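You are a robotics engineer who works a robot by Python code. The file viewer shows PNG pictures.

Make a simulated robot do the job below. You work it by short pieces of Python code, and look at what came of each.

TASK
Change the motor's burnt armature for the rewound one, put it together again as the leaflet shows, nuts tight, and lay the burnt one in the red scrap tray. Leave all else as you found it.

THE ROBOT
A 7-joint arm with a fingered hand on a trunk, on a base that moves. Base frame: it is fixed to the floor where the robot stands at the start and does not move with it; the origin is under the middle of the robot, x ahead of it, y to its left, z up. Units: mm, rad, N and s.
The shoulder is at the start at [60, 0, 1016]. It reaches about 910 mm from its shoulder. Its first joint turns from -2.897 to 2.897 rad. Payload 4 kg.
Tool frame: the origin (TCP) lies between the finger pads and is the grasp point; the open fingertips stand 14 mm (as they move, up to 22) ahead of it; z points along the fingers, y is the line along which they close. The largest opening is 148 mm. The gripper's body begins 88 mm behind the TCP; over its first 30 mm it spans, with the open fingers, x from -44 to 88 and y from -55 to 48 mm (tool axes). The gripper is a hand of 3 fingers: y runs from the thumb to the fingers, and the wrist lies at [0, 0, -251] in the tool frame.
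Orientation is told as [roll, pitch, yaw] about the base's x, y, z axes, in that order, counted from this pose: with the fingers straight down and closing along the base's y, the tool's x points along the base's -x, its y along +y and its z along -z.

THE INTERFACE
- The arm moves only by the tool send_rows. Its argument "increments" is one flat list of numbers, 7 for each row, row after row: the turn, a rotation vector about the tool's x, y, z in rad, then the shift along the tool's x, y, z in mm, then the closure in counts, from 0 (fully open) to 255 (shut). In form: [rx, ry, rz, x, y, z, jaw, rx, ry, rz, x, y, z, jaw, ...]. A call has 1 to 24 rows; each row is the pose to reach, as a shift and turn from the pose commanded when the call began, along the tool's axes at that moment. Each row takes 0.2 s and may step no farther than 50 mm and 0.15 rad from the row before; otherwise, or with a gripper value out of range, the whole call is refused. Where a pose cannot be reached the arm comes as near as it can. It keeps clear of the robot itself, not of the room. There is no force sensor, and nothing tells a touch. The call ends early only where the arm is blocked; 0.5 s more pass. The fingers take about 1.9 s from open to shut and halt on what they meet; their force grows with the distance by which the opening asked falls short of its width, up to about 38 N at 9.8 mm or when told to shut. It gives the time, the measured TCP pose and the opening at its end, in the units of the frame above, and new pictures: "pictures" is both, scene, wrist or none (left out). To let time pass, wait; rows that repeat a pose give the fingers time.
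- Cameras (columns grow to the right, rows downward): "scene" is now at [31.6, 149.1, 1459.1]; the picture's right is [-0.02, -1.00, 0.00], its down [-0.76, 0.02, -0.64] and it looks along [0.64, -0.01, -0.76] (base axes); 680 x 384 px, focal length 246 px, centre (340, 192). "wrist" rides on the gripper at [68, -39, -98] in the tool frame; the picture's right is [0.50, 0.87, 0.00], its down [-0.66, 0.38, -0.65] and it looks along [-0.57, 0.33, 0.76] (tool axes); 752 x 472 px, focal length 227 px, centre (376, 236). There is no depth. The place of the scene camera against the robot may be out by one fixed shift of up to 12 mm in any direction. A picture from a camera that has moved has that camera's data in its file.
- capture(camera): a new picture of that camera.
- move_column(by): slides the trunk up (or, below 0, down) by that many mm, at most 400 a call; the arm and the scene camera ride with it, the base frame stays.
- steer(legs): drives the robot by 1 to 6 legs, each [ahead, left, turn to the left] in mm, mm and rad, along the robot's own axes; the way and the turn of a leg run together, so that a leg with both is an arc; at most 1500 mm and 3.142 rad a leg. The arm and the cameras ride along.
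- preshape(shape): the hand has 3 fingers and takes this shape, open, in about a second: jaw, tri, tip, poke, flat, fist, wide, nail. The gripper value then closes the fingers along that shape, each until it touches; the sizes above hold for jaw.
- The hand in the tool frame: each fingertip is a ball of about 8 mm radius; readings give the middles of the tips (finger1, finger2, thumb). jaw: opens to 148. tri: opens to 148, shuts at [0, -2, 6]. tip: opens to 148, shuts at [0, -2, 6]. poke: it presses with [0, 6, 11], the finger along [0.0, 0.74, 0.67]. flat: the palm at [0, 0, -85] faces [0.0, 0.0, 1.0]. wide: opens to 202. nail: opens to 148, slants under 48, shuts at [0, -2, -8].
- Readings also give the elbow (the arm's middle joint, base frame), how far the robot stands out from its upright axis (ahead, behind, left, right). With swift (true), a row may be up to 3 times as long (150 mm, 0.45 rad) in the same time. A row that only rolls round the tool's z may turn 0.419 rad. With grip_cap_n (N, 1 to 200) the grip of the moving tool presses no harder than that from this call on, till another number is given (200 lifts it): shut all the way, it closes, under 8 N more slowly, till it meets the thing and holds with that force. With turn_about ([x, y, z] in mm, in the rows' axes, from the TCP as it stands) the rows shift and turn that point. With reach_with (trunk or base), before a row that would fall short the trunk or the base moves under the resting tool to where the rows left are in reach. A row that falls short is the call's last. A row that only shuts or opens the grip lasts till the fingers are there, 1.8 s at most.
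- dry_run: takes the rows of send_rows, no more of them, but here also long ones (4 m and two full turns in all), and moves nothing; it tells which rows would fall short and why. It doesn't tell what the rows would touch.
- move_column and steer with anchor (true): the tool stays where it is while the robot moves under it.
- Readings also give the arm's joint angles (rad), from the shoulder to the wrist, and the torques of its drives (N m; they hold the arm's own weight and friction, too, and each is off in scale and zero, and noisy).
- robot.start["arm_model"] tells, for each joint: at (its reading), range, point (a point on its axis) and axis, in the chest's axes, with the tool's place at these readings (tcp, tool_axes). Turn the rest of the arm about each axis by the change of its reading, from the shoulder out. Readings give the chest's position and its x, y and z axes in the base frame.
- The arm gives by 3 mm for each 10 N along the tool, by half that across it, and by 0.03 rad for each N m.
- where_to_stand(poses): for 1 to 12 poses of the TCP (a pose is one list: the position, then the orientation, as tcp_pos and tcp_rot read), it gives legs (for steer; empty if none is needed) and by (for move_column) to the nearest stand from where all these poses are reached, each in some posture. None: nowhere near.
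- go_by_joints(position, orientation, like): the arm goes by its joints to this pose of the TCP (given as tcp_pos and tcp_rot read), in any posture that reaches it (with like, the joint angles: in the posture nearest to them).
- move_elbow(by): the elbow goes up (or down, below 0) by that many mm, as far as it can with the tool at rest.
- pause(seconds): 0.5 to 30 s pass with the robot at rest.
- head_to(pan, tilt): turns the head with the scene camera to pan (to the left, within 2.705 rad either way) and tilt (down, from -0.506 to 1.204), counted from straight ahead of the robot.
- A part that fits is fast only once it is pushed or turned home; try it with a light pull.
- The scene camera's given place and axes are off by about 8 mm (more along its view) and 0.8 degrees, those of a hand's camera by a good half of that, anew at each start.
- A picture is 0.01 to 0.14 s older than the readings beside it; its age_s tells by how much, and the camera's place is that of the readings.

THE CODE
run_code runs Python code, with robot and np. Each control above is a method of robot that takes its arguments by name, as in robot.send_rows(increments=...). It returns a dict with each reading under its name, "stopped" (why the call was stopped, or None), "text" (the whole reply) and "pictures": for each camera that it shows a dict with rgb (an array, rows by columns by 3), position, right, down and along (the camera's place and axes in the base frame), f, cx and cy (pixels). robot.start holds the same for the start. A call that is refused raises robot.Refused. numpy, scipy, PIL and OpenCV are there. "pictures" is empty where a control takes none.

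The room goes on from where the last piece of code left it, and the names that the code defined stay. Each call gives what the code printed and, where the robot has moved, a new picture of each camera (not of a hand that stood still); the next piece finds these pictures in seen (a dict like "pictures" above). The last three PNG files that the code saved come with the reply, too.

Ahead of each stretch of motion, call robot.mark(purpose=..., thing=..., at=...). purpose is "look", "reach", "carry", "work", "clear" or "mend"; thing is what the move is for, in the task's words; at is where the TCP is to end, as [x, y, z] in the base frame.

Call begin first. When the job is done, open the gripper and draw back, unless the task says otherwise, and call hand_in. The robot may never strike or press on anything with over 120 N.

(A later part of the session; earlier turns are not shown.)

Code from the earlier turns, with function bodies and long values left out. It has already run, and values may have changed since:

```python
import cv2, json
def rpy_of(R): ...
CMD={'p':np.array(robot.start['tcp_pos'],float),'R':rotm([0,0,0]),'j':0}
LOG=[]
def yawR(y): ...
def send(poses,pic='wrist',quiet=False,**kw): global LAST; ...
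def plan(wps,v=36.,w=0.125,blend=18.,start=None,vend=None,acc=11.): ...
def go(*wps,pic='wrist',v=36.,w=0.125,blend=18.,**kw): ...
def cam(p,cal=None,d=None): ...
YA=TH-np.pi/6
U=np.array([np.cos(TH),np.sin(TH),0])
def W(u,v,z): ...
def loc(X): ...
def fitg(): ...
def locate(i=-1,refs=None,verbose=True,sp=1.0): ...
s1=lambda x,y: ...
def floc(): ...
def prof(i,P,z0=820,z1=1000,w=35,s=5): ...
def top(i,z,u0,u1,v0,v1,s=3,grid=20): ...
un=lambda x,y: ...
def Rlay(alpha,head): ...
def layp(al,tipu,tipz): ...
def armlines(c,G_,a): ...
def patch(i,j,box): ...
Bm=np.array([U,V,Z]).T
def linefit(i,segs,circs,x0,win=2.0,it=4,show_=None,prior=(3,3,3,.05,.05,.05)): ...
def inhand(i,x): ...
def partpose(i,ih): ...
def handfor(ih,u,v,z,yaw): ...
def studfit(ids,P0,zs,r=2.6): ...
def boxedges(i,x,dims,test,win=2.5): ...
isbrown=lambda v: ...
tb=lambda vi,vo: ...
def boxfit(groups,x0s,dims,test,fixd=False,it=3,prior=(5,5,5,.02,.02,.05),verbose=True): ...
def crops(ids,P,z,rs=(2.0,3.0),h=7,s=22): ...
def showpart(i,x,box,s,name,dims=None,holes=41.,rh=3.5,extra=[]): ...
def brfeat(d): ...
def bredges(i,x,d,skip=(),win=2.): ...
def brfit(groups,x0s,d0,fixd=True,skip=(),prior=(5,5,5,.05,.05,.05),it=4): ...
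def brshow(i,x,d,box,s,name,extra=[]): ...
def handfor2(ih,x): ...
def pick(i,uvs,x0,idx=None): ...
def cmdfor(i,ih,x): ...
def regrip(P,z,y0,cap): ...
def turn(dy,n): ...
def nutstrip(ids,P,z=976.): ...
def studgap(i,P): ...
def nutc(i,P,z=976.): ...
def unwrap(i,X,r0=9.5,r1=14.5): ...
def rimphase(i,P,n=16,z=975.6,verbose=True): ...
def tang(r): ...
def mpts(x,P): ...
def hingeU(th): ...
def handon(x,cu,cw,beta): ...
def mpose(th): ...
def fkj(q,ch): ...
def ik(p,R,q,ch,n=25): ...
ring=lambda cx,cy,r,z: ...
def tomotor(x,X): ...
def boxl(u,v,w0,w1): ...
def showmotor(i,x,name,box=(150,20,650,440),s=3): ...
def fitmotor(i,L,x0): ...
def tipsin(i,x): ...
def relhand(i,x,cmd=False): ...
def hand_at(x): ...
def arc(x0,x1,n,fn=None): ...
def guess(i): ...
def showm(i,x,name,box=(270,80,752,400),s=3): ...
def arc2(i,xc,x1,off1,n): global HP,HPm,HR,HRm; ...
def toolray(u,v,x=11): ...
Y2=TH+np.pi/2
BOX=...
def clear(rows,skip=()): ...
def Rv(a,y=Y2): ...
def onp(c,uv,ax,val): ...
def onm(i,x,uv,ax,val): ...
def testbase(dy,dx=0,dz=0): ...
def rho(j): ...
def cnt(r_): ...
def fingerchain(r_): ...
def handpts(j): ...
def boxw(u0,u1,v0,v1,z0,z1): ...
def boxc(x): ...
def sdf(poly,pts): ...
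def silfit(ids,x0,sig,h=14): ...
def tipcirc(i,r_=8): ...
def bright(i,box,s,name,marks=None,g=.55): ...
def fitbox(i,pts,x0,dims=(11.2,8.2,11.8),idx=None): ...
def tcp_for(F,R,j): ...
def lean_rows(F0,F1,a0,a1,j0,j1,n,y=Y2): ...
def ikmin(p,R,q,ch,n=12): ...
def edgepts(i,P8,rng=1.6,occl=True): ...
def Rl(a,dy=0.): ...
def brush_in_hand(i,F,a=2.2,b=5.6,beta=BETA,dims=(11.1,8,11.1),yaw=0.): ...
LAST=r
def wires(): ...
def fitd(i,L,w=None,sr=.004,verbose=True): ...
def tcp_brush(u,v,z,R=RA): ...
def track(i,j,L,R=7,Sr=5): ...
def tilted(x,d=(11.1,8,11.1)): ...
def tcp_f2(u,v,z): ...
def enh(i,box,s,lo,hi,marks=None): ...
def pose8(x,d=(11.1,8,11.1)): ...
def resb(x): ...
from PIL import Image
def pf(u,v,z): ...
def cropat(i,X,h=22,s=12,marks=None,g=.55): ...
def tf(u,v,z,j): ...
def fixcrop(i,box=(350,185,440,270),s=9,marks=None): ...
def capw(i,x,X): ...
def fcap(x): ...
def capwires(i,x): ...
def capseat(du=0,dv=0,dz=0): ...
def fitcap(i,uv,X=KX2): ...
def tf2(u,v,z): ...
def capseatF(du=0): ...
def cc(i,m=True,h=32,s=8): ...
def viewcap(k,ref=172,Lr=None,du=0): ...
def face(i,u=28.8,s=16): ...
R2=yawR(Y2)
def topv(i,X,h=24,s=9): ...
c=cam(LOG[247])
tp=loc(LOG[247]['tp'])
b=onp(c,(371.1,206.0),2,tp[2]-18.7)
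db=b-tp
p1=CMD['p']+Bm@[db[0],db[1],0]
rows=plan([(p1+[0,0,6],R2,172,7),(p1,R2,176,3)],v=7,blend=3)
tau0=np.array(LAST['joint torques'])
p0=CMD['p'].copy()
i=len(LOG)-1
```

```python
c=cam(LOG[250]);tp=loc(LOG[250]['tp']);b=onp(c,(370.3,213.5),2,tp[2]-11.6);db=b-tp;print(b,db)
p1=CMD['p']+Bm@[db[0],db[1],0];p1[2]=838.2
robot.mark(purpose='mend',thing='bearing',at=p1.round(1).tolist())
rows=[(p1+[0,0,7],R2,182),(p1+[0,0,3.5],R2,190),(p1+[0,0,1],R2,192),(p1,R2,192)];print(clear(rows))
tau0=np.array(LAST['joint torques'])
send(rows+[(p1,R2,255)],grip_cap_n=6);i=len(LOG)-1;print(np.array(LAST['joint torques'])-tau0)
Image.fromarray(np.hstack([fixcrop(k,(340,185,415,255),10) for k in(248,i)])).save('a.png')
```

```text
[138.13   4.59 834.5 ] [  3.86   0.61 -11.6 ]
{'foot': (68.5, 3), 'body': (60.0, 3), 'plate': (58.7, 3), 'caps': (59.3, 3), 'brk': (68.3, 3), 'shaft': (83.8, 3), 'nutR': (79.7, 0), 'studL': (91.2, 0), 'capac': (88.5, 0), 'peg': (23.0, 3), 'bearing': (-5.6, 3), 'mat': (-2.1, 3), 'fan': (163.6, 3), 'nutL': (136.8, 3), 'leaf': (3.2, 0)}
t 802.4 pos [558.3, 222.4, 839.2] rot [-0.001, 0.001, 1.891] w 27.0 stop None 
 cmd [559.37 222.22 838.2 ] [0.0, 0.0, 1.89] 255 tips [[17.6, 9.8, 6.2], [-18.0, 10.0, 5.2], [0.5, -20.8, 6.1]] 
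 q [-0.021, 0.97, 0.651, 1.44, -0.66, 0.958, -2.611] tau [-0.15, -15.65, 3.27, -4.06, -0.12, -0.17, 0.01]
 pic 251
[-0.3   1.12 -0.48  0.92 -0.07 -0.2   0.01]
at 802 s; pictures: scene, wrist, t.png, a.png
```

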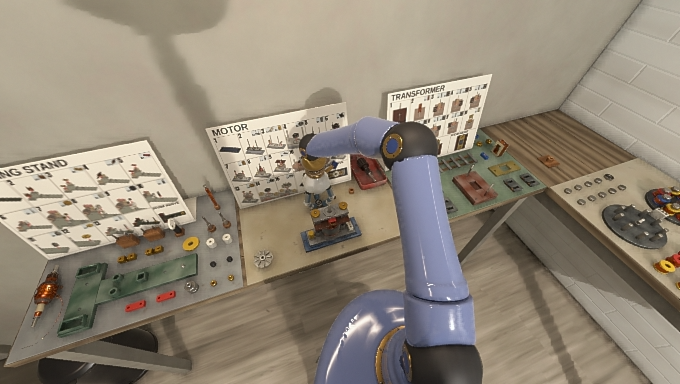

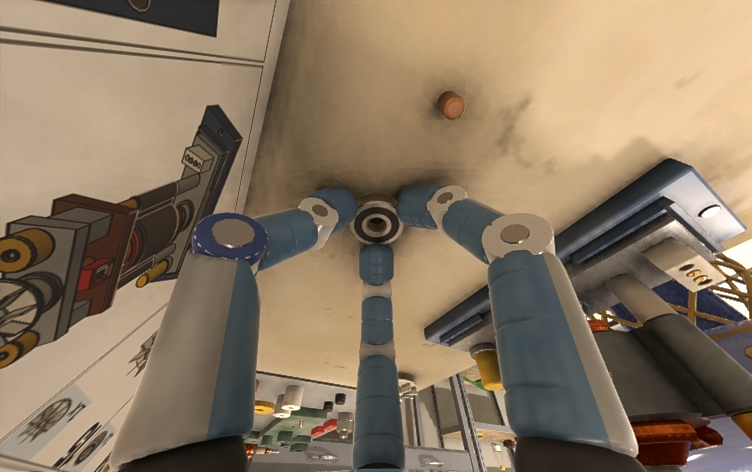

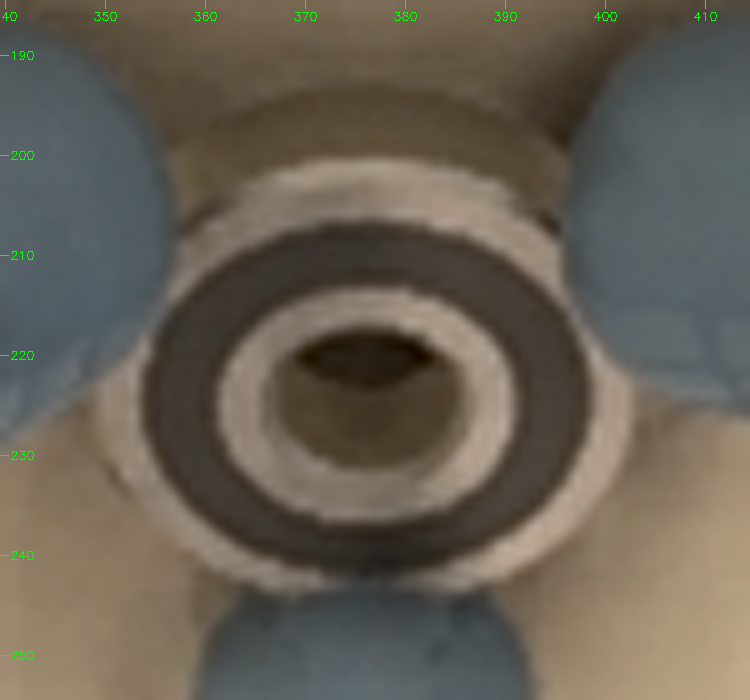

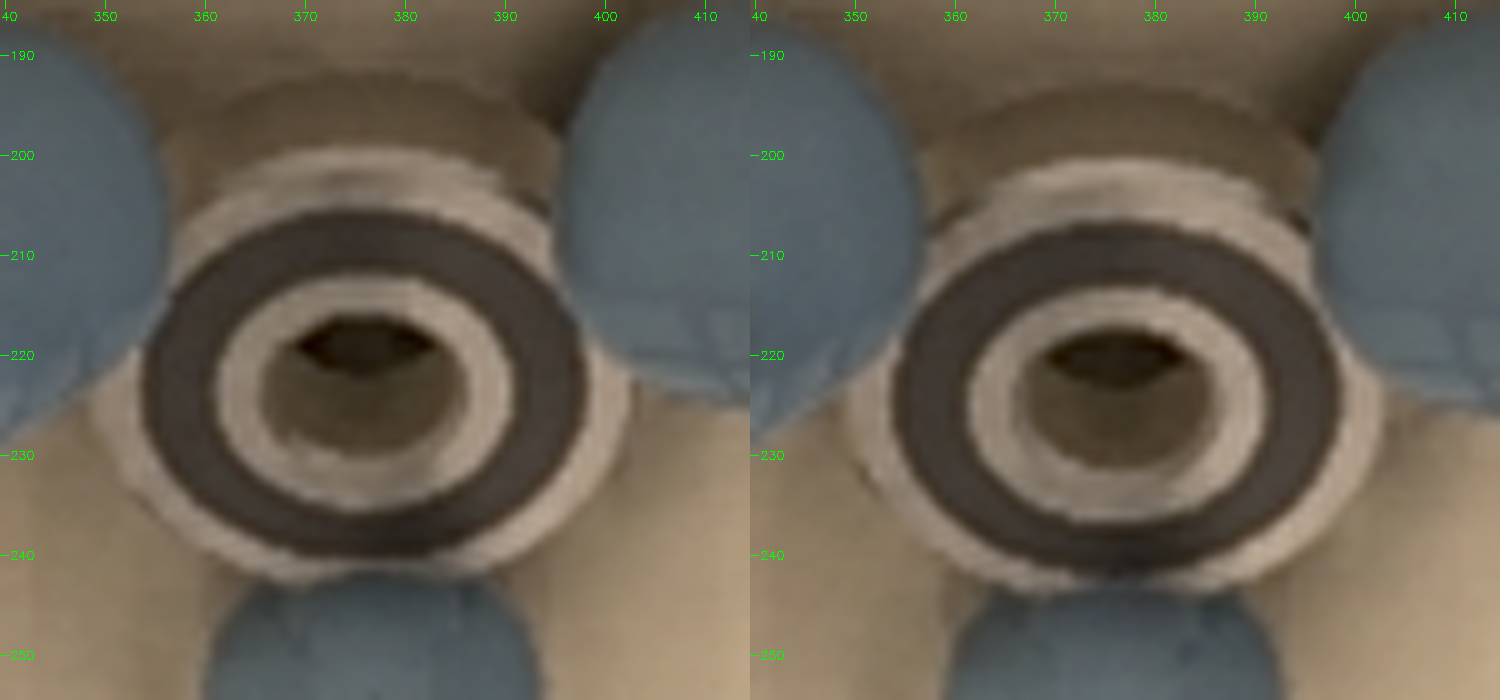

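```python
p0=CMD['p'].copy()
robot.mark(purpose='carry',thing='bearing',at=W(0,0,1012).round(1).tolist())
go((p0+[0,0,8],R2,255,4),(p0+[0,0,14]-3*U,R2,255,5),v=5,blend=3);i=len(LOG)-1
Image.fromarray(np.hstack([fixcrop(k,(340,185,415,255),10) for k in(251,i)])).save('a.png')
```

```text
t 803.5 pos [555.4, 221.2, 851.8] rot [-0.001, 0.001, 1.891] w 27.0 stop None 
 cmd [556.52 221.28 852.2 ] [0.0, 0.0, 1.89] 255.0 tips [[17.6, 9.8, 6.2], [-18.0, 10.0, 5.2], [0.5, -20.8, 6.1]] 
 q [-0.014, 0.942, 0.661, 1.452, -0.649, 0.972, -2.613] tau [0.73, -16.25, 3.63, -5.27, -0.07, 0.08, -0.01]
 pic 252
at 804 s; pictures: scene, wrist, t.png, a.png
```

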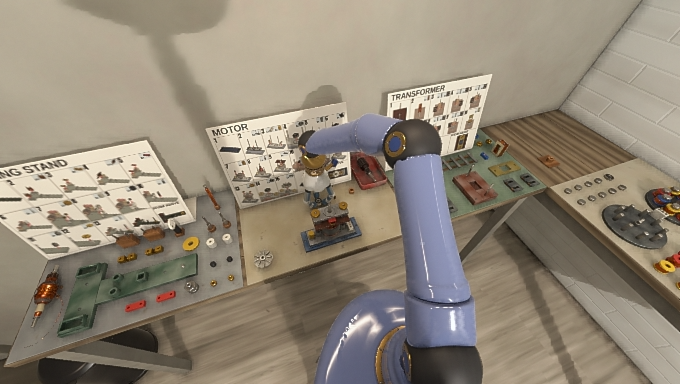

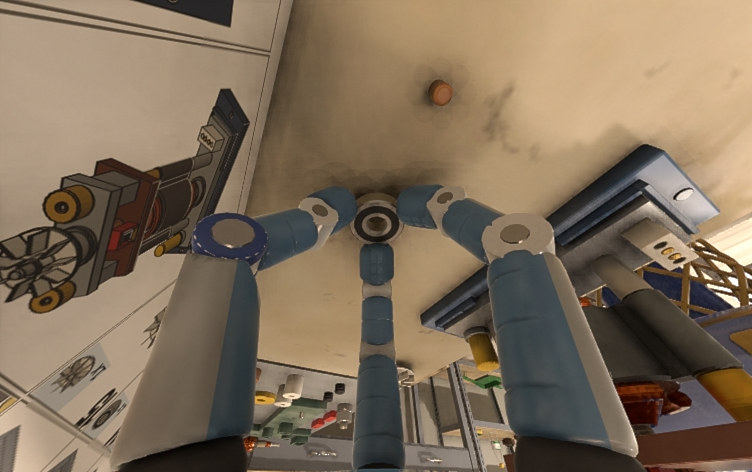

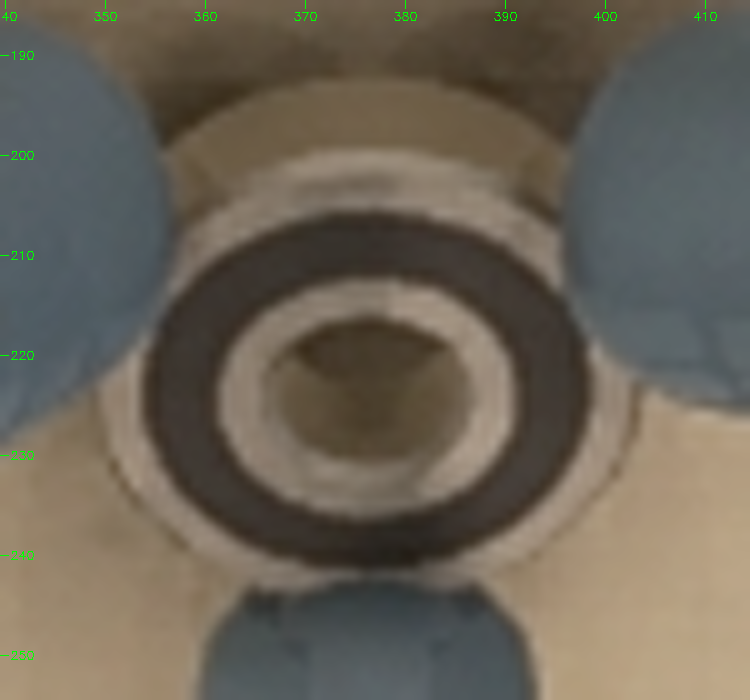

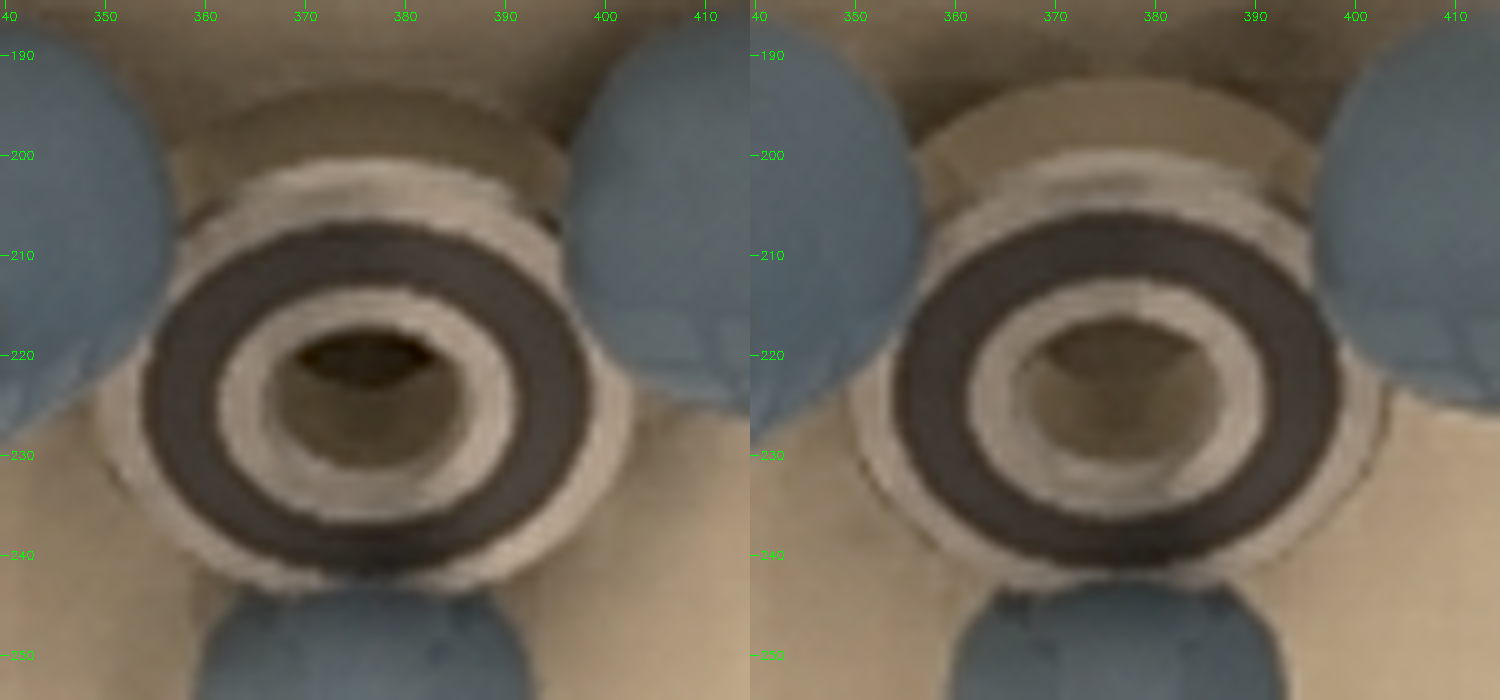

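```python
print(BOX)
r=robot.capture(camera='scene');Image.fromarray(r['pictures']['scene']['rgb']).resize((1360,768),Image.LANCZOS).save('a.png')
Image.fromarray(LOG[252]['rgb']).resize((1504,944),Image.LANCZOS).save('b.png')
print(LAST['text'])
```

```text
{'foot': (-38, 38, -100, 100, 826, 847), 'body': (-29, 29, -51, 51, 847, 928), 'plate': (-29.6, 29.6, -51.6, 51.6, 928.6, 936.5), 'caps': (-29, 29, -8, 8, 936, 952), 'brk': (-20, 20, -52, 52, 936, 962.7), 'shaft': (-4.5, 4.5, -4.5, 4.5, 962, 995.5), 'nutR': (-12, 14, -53.6, -27.6, 962, 977), 'studL': (-3, 3, 38, 44, 962, 976.5), 'capac': (-9, 9, 54, 72, 847, 880), 'peg': (135, 146, -65, -53, 826, 840), 'bearing': (168.6, 198, -12, 17, 826, 836), 'mat': (-75, 260, -300, 270, 800, 826.3), 'fan': (-45, 15, 195, 255, 826, 846), 'nutL': (-38, -12, 126, 152, 826, 841)}
clock: 803.5
tcp_pos: [555.4, 221.2, 851.8]
tcp_rot: [-0.001, 0.001, 1.891]
grip_width: 27.0
shape: tri
fingertips: [[17.6, 9.8, 6.2], [-18.0, 10.0, 5.2], [0.5, -20.8, 6.1]]
joint angles: [-0.014, 0.942, 0.661, 1.452, -0.649, 0.972, -2.613]
joint torques: [0.73, -16.25, 3.63, -5.27, -0.07, 0.08, -0.01]
elbow: [352.6, 25.7, 1258.9]
joints allow a turn about the tool's z of: [6.283, -0.524]
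trunk travel left (down, up): [-522.0, 68.0]
robot x, y, heading: [3.9, -4.1, -0.001]
stands out: [637.0, 288.0, 329.0, 262.0]
chest position: [2.9, -2.0, 1085.5]
chest axes: [[1.0, 0.0016, 0.0], [-0.0016, 1.0, -0.0002], [0.0, 0.0002, 1.0]]
head pan, tilt: [-0.021, 0.869]
at 804 s; pictures: a.png, b.png
```

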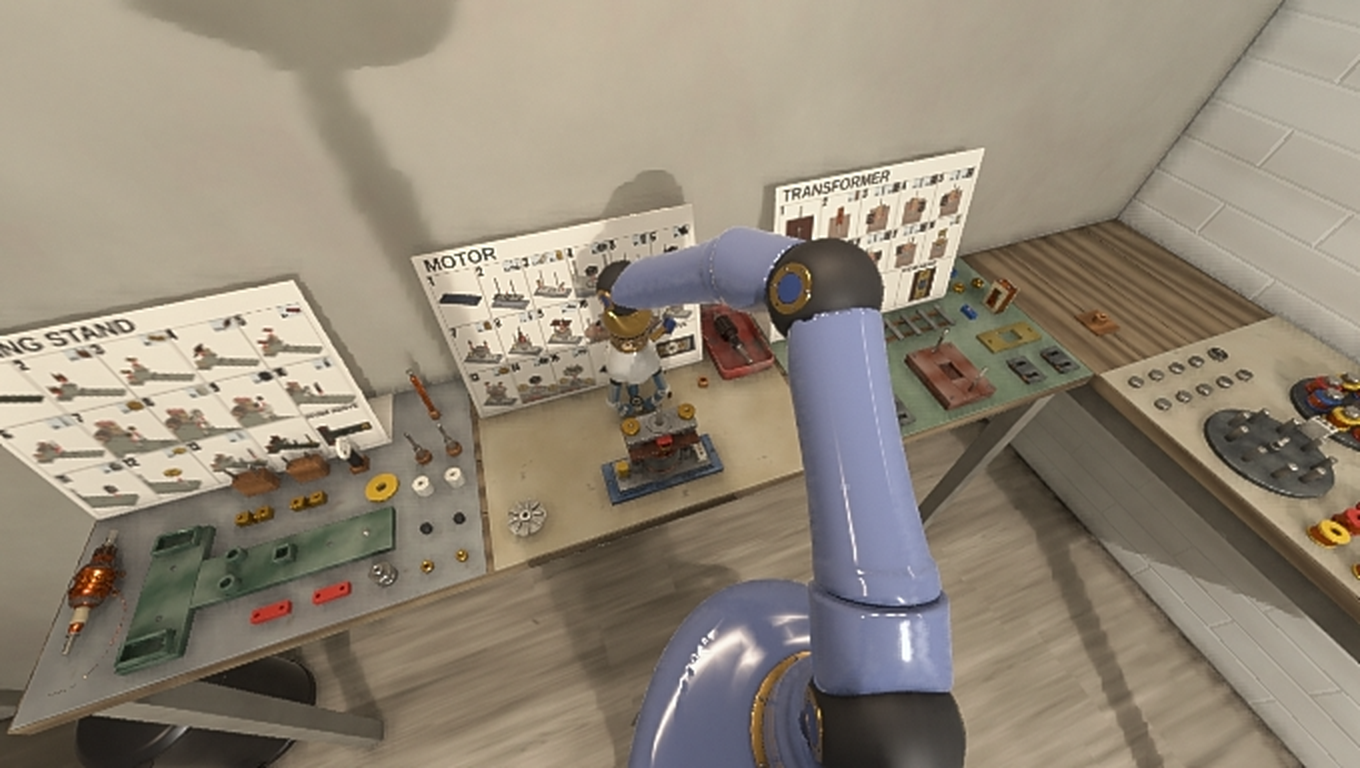

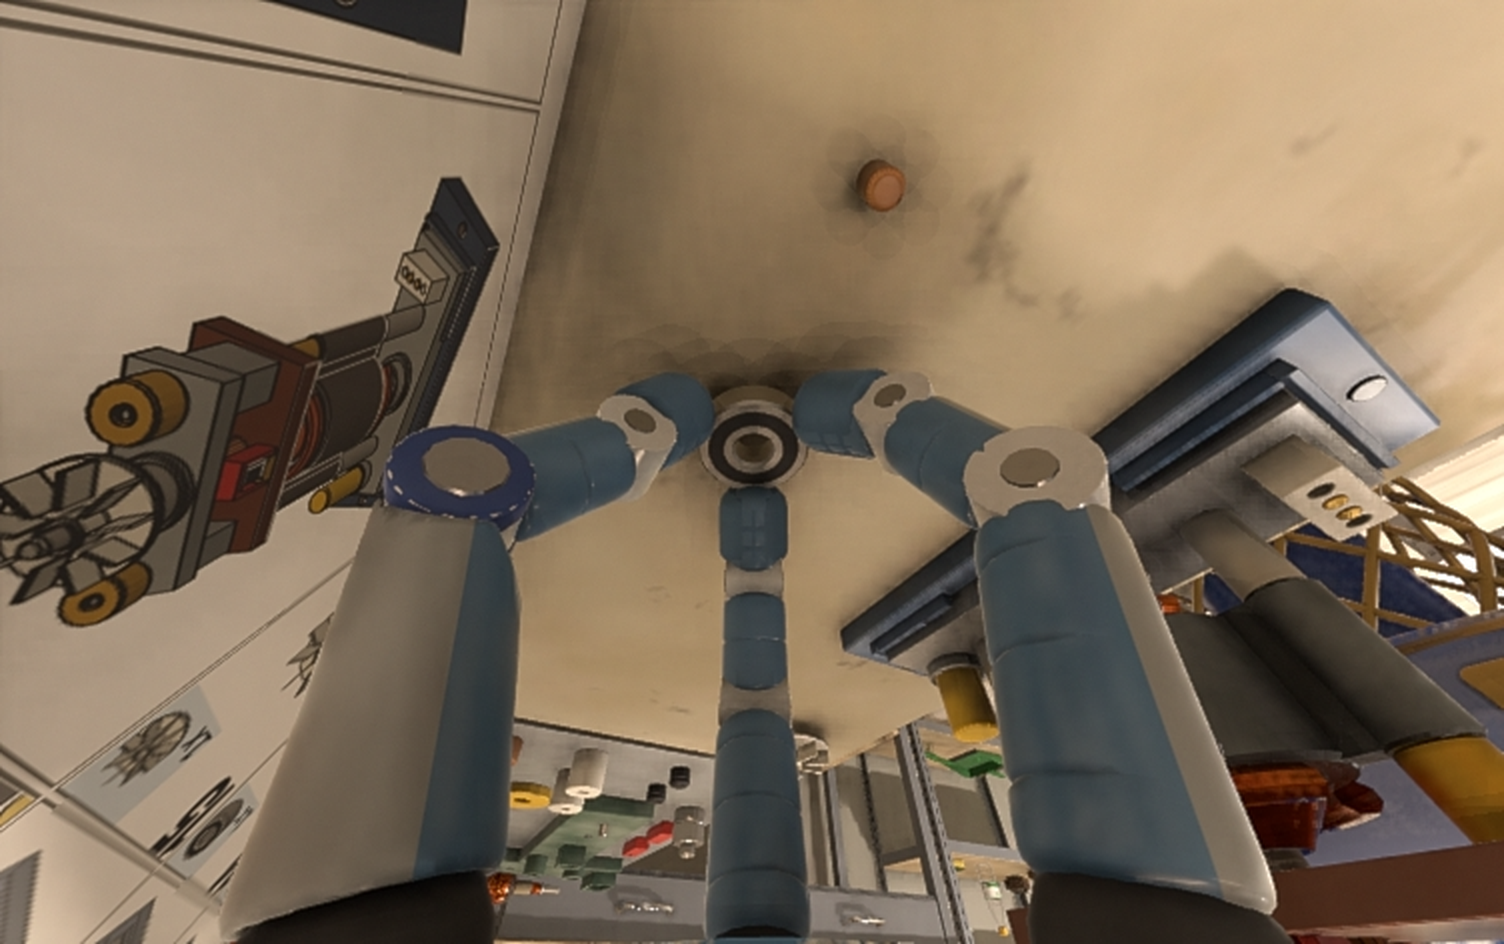

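```python
BOX.pop('bearing',None);BOX['nutL']=(-13,13,28,54,962,977)
rows=plan([(W(128,3,905),Y2,255,14),(W(92,2,1010),Y2-0.6,255,22),(W(50,1,1030),Y2-1.3,255,22),(W(1.0,0.6,1018),YA,255,22)],v=22,w=0.11,blend=30)
print(len(rows),clear([(p,R,222) for p,R,j in rows]))
for i in range(0,len(rows),3): print(i,loc(rows[i][0]),np.round(rpy_of(rows[i][1]),2))
```

```text
25 {'foot': (76.6, 0), 'body': (61.9, 4), 'plate': (57.3, 5), 'caps': (52.0, 24), 'brk': (41.3, 24), 'shaft': (11.4, 24), 'nutR': (29.5, 24), 'studL': (34.3, 24), 'capac': (90.5, 0), 'peg': (36.4, 0), 'mat': (19.0, 0), 'fan': (172.3, 0), 'nutL': (29.2, 24), 'leaf': (16.7, 0)}
0 [134.32   3.45 859.28] [0.   0.   1.89]
3 [128.15   3.06 899.25] [0.   0.   1.89]
6 [112.14   2.56 951.26] [0.   0.   1.63]
9 [  92.89    2.03 1002.95] [0.  0.  1.3]
12 [  73.63    1.56 1018.75] [0.   0.   0.98]
15 [  54.36    1.11 1027.48] [0.   0.   0.66]
18 [  34.7     0.88 1026.25] [0.   0.   0.34]
21 [  14.9     0.71 1021.41] [0.   0.   0.02]
24 [   1.     0.6 1018. ] [ 0.   0.  -0.2]
at 804 s; pictures: none, as the robot has not moved
```

```python
robot.mark(purpose='carry',thing='bearing',at=W(0.4,0.2,974).tolist())
go((W(128,3,900),Y2,255,16),v=16)
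Image.fromarray(np.hstack([fixcrop(251),fixcrop(252),fixcrop(253)])).save('a.png')
```

```text
t 804.9 pos [549.3, 218.7, 900.4] rot [-0.001, 0.001, 1.891] w 27.0 stop None 
 cmd [549.75 218.5  900.  ] [0.0, 0.0, 1.89] 255.0 tips [[17.6, 9.8, 6.2], [-18.0, 10.0, 5.2], [0.5, -20.8, 6.1]] 
 q [0.021, 0.848, 0.707, 1.477, -0.602, 1.042, -2.632] tau [-0.17, -15.51, 3.82, -5.89, 0.0, 0.12, -0.04]
 pic 253
at 805 s; pictures: scene, wrist, t.png
```

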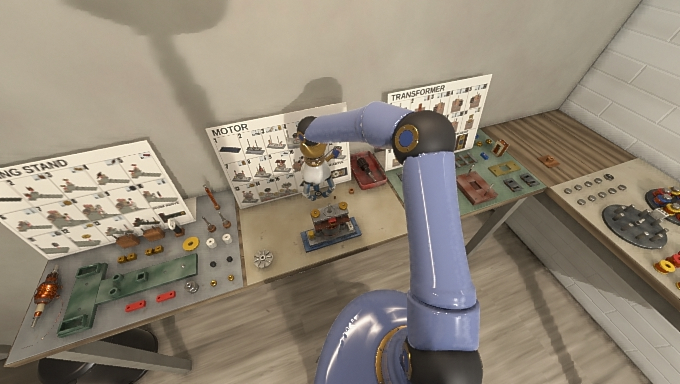

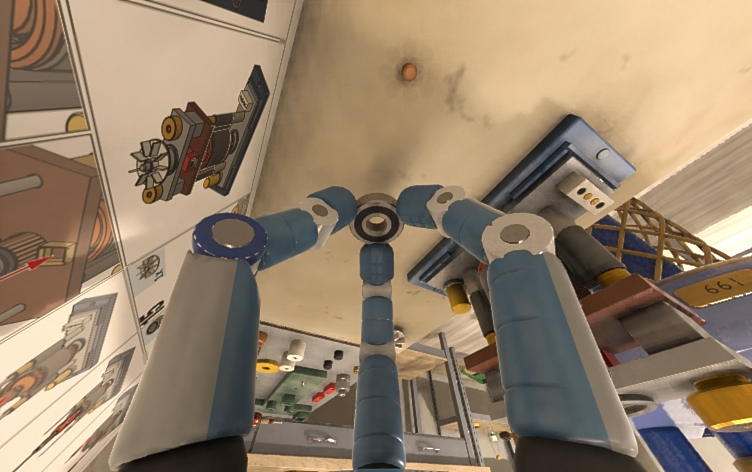

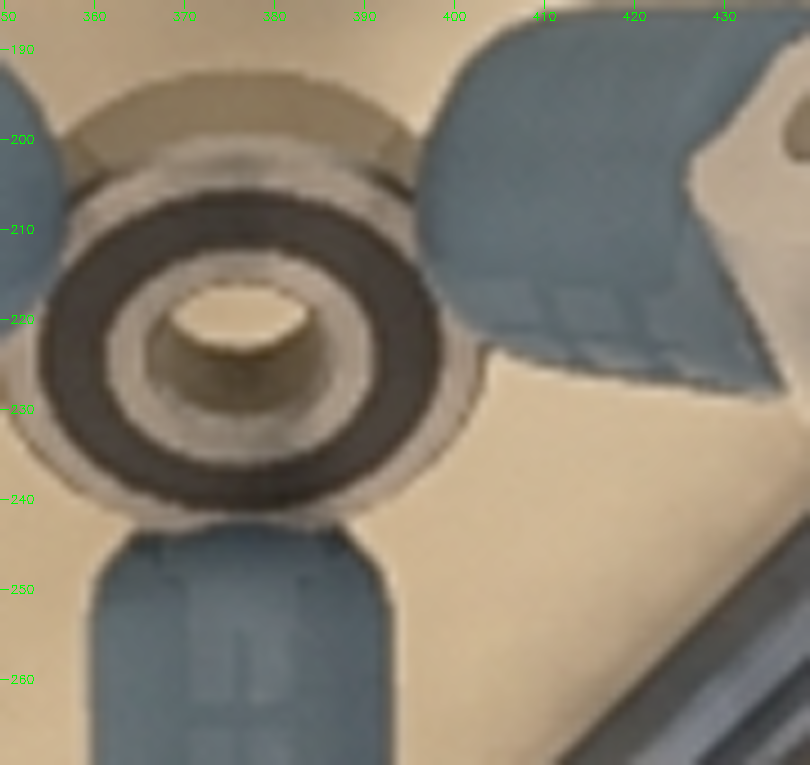

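```python
def shiftb(i,j,box=(356,204,397,243)):
    g=lambda k:cv2.cvtColor(LOG[k]['rgb'],cv2.COLOR_RGB2GRAY).astype(np.float32)
    A=g(i)[box[1]:box[3],box[0]:box[2]];B=g(j)[box[1]-5:box[3]+5,box[0]-5:box[2]+5]
    cc=cv2.matchTemplate(B,A,cv2.TM_CCOEFF_NORMED);b,a=np.unravel_index(cc.argmax(),cc.shape)
    f=lambda l,c,r:(l-r)/(2*(l-2*c+r))
    return np.round([a-5+f(*cc[b,a-1:a+2]),b-5+f(*cc[b-1:b+2,a]),cc.max()],2)
print(shiftb(251,252),shiftb(252,253))
```

```text
[ 0.03 -0.8   0.95] [0.01 0.06 0.77]
at 805 s; pictures: none, as the robot has not moved
```

```python
rows=plan([(W(96,2,1006),Y2-0.6,255,26),(W(52,1,1030),Y2-1.3,255,24),(W(1.0,0.8,1018),YA,255,22)],v=24,w=0.12,blend=30)
print(len(rows),clear([(p,R,222) for p,R,j in rows]))
send(rows)
print(shiftb(253,254)); locate(254)
Image.fromarray(LOG[254]['rgb']).resize((1504,944),Image.LANCZOS).save('b.png')
Image.fromarray(fixcrop(254,(326,150,426,250),9)).save('a.png')
```

```text
20 {'foot': (87.2, 0), 'body': (60.0, 1), 'plate': (55.7, 1), 'caps': (52.0, 19), 'brk': (41.3, 19), 'shaft': (11.3, 19), 'nutR': (29.5, 19), 'studL': (34.2, 19), 'capac': (103.6, 0), 'peg': (66.9, 0), 'mat': (65.5, 0), 'fan': (188.3, 0), 'nutL': (29.1, 19), 'leaf': (33.6, 0)}
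t 809.2 pos [427.8, 176.2, 1016.6] rot [0.005, -0.002, -0.2] w 0.1 stop None 
 cmd [ 429.85  176.58 1018.  ] [0.0, 0.0, -0.205] 255.0 tips [[6.5, 4.2, 7.3], [-6.0, 4.8, 7.4], [-0.5, -6.9, 6.8]] 
 q [-0.068, 0.246, 0.44, 1.892, -0.119, 1.025, -0.81] tau [0.32, -9.4, 0.71, -6.5, -0.04, 0.14, -0.04]
 pic 254
Traceback (most recent call last):
  File "code336", line 4, in <module>
    print(shiftb(253,254)); locate(254)
          ~~~~~~^^^^^^^^^
  File "code335", line 6, in shiftb
    return np.round([a-5+f(*cc[b,a-1:a+2]),b-5+f(*cc[b-1:b+2,a]),cc.max()],2)
                                               ~^^^^^^^^^^^^^^^^
TypeError: shiftb.<locals>.<lambda>() missing 3 required positional arguments: 'l', 'c', and 'r'
at 809 s; pictures: scene, wrist
```

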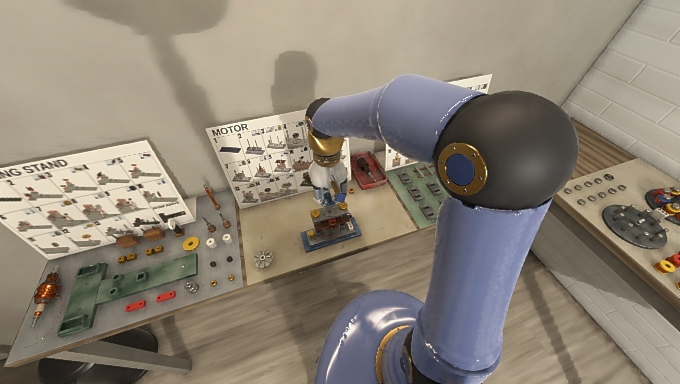

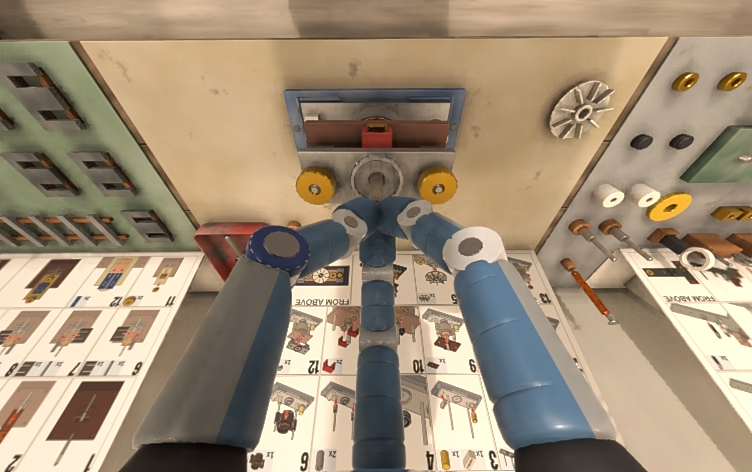

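```python
r=robot.capture(camera='scene');S=r['pictures']['scene'];Image.fromarray(S['rgb'][140:290,210:430]).resize((1540,1050),Image.LANCZOS).save('a.png')
Image.fromarray(LOG[254]['rgb']).resize((1504,944),Image.LANCZOS).save('b.png')
Image.fromarray(S['rgb']).resize((1360,768),Image.LANCZOS).save('c.png')
```

```text
at 811 s; pictures: a.png, b.png, c.png
```

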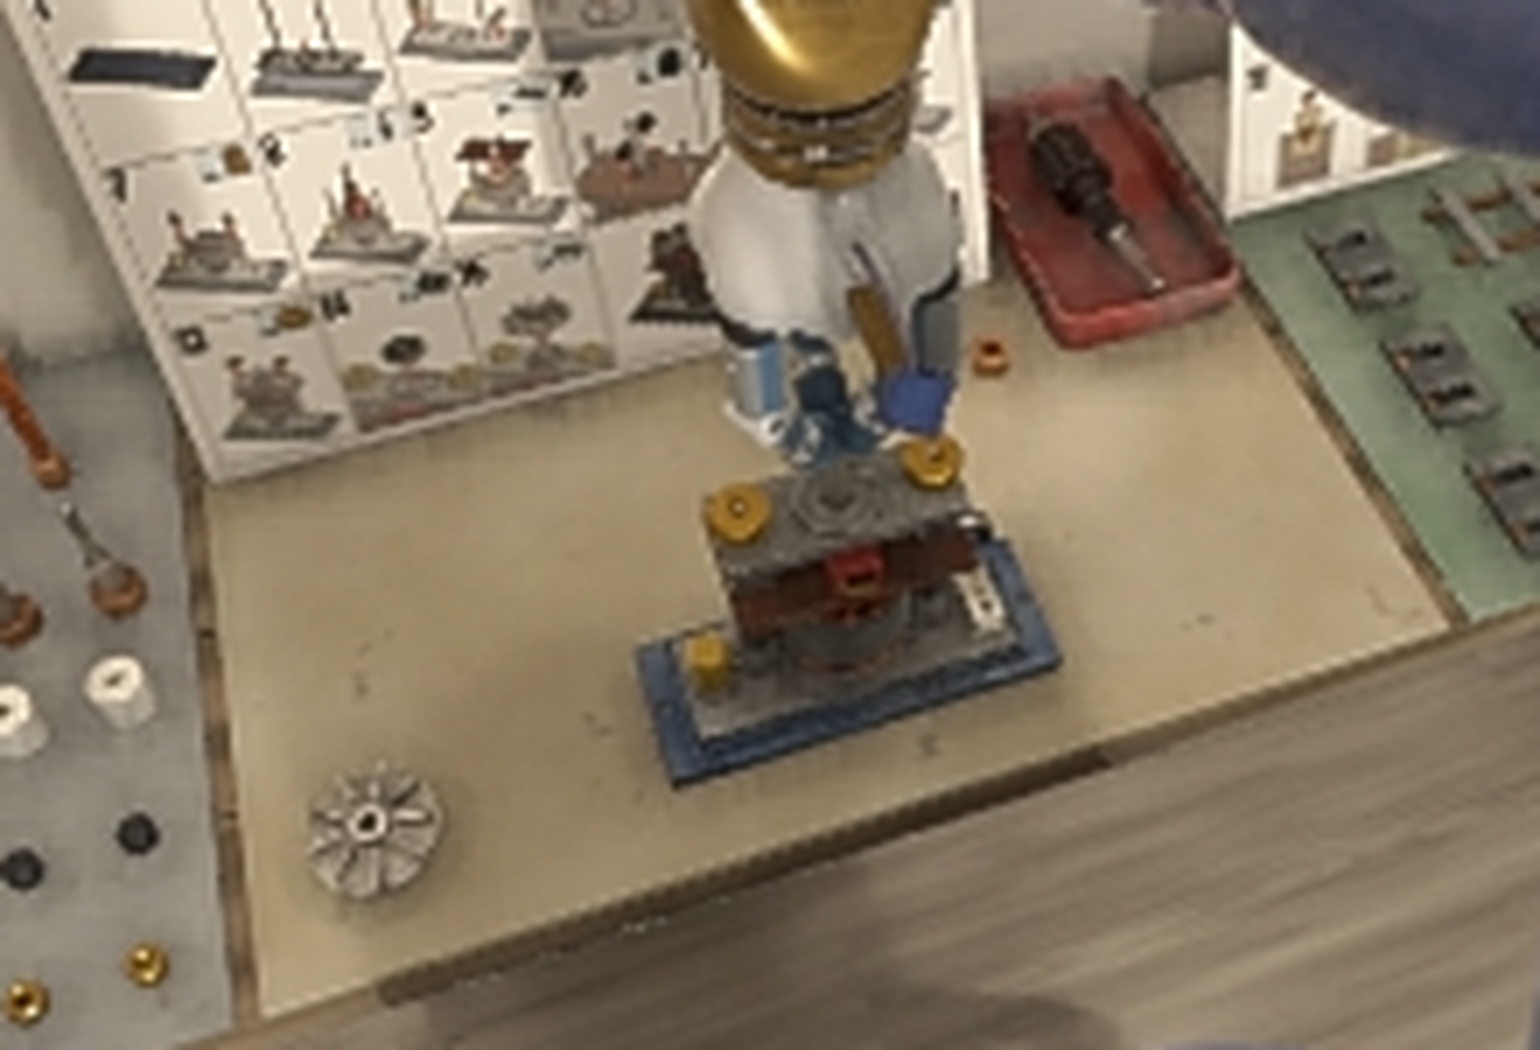

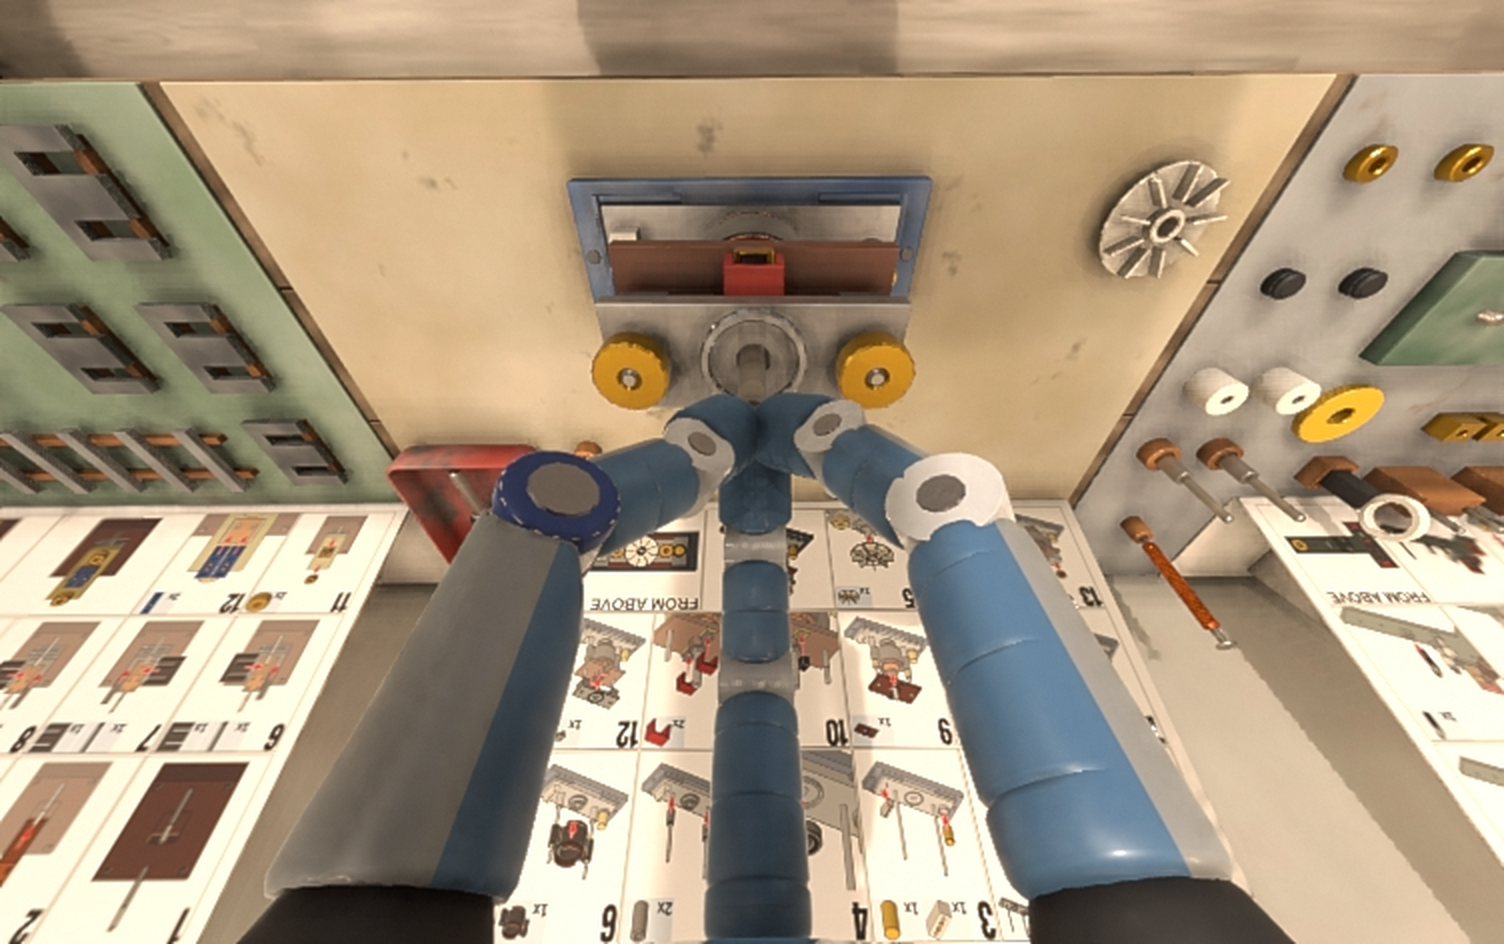

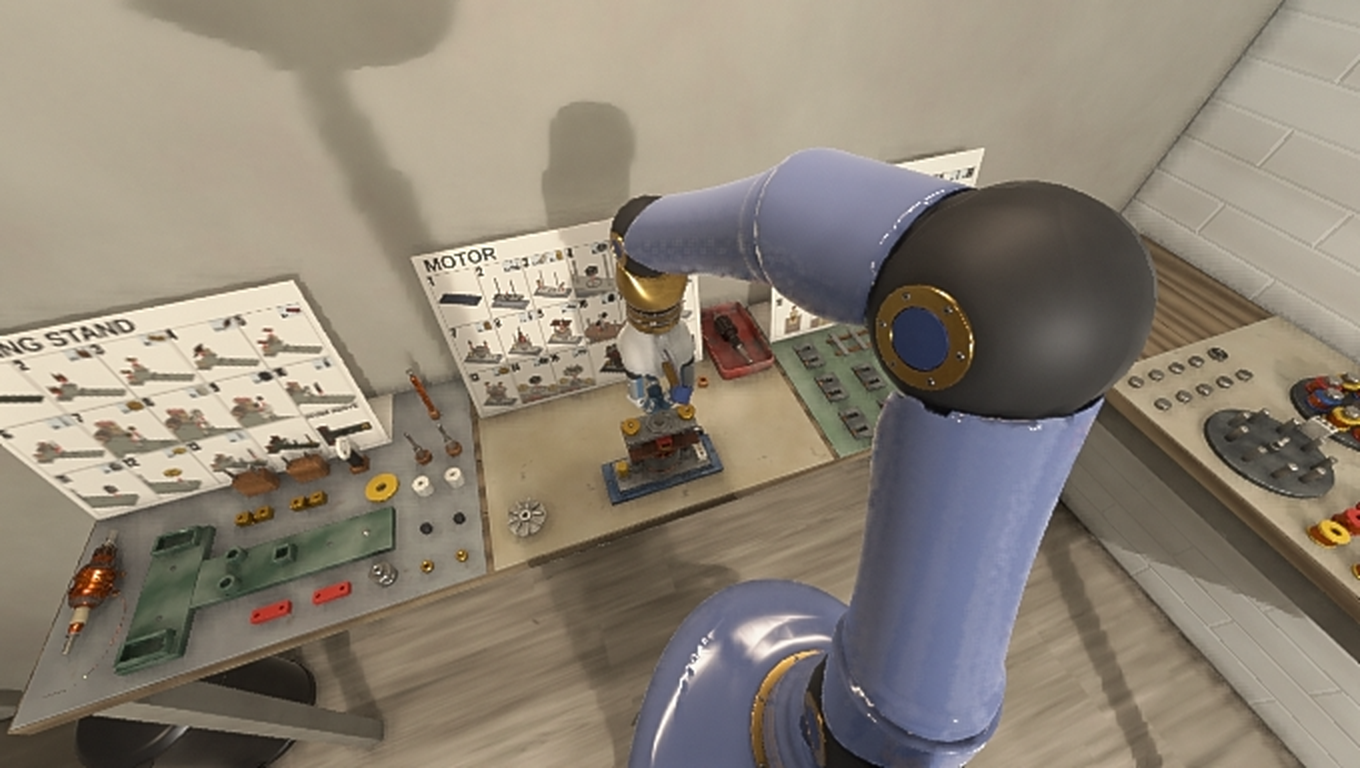

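```python
print({k:(v if k!='rgb' else 0) for k,v in S.items()})
def scn(uv,z,S=S):
    d=np.array(S['along'])+np.array(S['right'])*(uv[0]+.5-S['cx'])/S['f']+np.array(S['down'])*(uv[1]+.5-S['cy'])/S['f'];o=np.array(S['position']);return loc(o+d*(z-o[2])/d[2])
px=lambda x,y:(210+x/7-.5,140+y/7-.5)
print('thing',[scn(px(970,525),z) for z in (830,840,850)])
print('fan',scn(px(370,820),846),'socket',scn(px(990,352),840),'nutR',scn(px(933,460),976),'nutL',scn(px(738,510),976))
print('blue corners',scn(px(1062,655),834),scn(px(677,778),834),scn(px(638,650),834),scn(px(1005,538),834))
Image.fromarray(S['rgb'][195:240,325:370]).resize((990,990),Image.BICUBIC).save('a.png')
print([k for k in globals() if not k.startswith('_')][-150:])
```

```text
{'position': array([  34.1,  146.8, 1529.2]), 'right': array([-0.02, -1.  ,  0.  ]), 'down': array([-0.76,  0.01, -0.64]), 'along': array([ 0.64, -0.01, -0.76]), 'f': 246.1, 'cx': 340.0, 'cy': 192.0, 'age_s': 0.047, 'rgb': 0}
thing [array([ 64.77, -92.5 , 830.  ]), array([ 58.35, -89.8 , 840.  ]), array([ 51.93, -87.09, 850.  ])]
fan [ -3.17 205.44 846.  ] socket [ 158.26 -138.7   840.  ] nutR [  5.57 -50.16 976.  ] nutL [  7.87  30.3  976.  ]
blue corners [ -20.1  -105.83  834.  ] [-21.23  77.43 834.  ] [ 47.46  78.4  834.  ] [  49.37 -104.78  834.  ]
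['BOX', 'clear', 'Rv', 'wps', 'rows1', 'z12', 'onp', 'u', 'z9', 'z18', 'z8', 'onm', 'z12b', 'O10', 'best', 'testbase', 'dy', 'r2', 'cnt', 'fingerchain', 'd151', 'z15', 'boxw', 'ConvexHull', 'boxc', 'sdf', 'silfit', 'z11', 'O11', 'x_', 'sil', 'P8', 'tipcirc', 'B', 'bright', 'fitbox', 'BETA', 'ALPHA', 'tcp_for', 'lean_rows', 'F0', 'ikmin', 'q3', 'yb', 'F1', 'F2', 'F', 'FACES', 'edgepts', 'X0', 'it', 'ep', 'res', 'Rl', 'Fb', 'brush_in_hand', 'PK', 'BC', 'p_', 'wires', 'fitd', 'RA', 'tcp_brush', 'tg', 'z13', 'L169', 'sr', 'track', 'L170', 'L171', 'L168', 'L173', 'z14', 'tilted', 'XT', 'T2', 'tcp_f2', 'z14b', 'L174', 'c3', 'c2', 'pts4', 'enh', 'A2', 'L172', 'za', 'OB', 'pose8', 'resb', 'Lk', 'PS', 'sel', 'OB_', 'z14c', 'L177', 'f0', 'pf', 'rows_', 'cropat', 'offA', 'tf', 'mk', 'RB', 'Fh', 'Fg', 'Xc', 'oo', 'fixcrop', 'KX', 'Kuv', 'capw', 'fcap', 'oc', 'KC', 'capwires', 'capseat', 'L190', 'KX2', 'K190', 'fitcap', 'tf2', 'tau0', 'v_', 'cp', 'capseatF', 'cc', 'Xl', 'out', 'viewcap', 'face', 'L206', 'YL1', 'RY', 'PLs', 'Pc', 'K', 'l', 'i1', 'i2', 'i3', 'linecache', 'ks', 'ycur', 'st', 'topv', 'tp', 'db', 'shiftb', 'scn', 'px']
at 811 s; pictures: a.png
```

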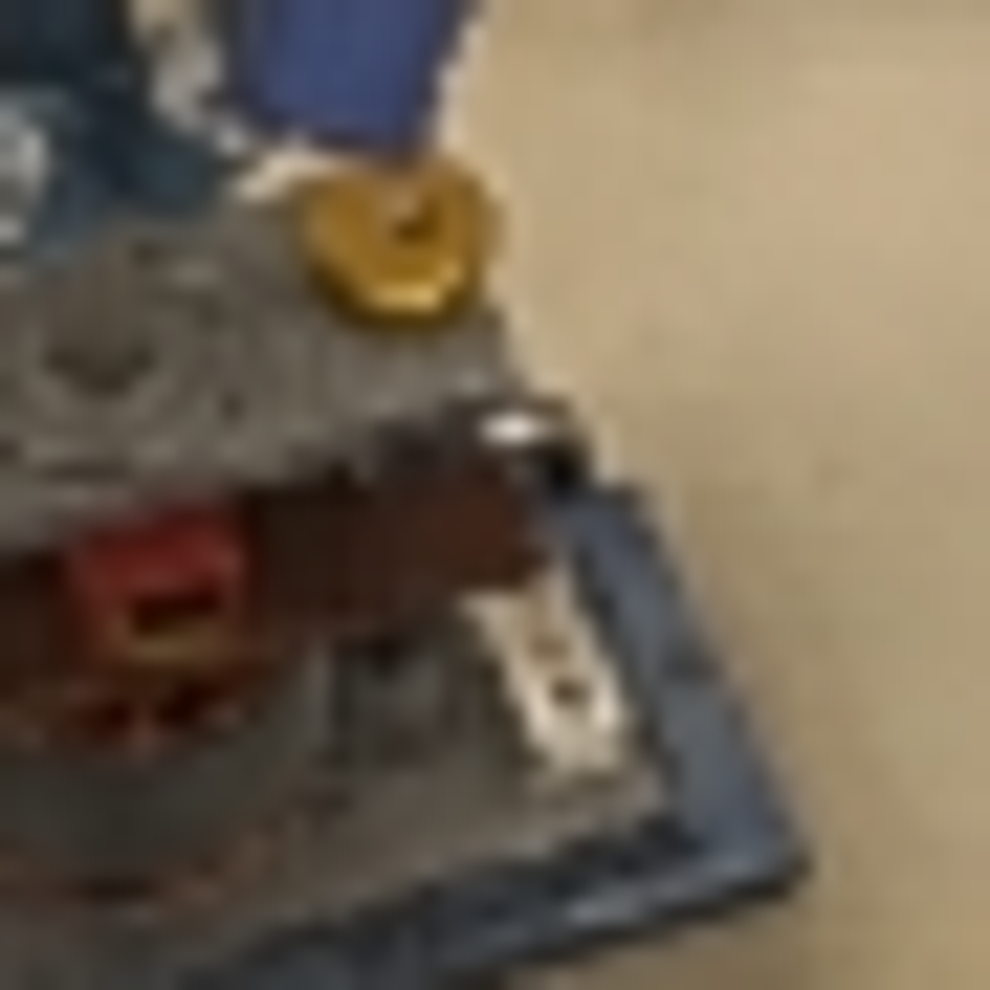

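```python
print('tray',scn(px(1070,345),828),scn(px(1230,300),828),scn(px(1062,318),850),scn(px(1238,268),850))
BOX['socket']=(138,158,-137,-117,826,845);BOX['tray']=(135,290,-260,-152,826,856)
YD=YA+np.radians(100)
rows=plan([(W(30,-70,1025),YA+.7,200),(W(60,-135,1005),YA+1.4,110),(W(63,-142,915),YD,70)],v=30,w=0.13,blend=30)
print(len(rows),clear(rows))
print(clear([(W(60,-136,847),yawR(YD),70)]))
print([ (i,np.round(p['tips'],0).tolist()) for i,p in enumerate(LOG) if 'tips' in p and np.array(p['tips'])[:,2].max()<2][:10])
```

```text
tray [ 158.07 -185.15  828.  ] [ 159.08 -280.83  828.  ] [ 159.84 -179.63  850.  ] [ 161.75 -283.47  850.  ]
17 {'foot': (55.6, 16), 'body': (27.7, 16), 'plate': (25.2, 16), 'caps': (52.3, 0), 'brk': (26.8, 16), 'shaft': (8.8, 0), 'nutR': (29.1, 1), 'studL': (40.6, 0), 'capac': (133.0, 0), 'peg': (100.9, 16), 'mat': (74.7, 16), 'fan': (244.4, 0), 'nutL': (34.1, 0), 'socket': (63.2, 16), 'tray': (46.9, 16), 'leaf': (84.5, 16)}
{'foot': (2.9, 0), 'body': (14.3, 0), 'plate': (24.4, 0), 'caps': (61.9, 0), 'brk': (33.7, 0), 'shaft': (87.1, 0), 'nutR': (45.5, 0), 'studL': (120.1, 0), 'capac': (118.6, 0), 'peg': (78.3, 0), 'mat': (6.7, 0), 'fan': (259.5, 0), 'nutL': (108.9, 0), 'socket': (20.0, 0), 'tray': (7.2, 0), 'leaf': (74.5, 0)}
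[(14, [[24.0, 12.0, -8.0], [-24.0, 13.0, -8.0], [0.0, -29.0, -9.0]]), (15, [[24.0, 14.0, -8.0], [-24.0, 14.0, -8.0], [0.0, -29.0, -9.0]]), (16, [[24.0, 14.0, -8.0], [-24.0, 14.0, -8.0], [0.0, -29.0, -9.0]]), (17, [[24.0, 14.0, -9.0], [-24.0, 14.0, -8.0], [0.0, -29.0, -9.0]]), (18, [[20.0, 10.0, -7.0], [-22.0, 12.0, -8.0], [-1.0, -21.0, -10.0]]), (19, [[14.0, 8.0, -9.0], [-16.0, 9.0, -9.0], [0.0, -18.0, -9.0]])]
at 811 s; pictures: none, as the robot has not moved
```

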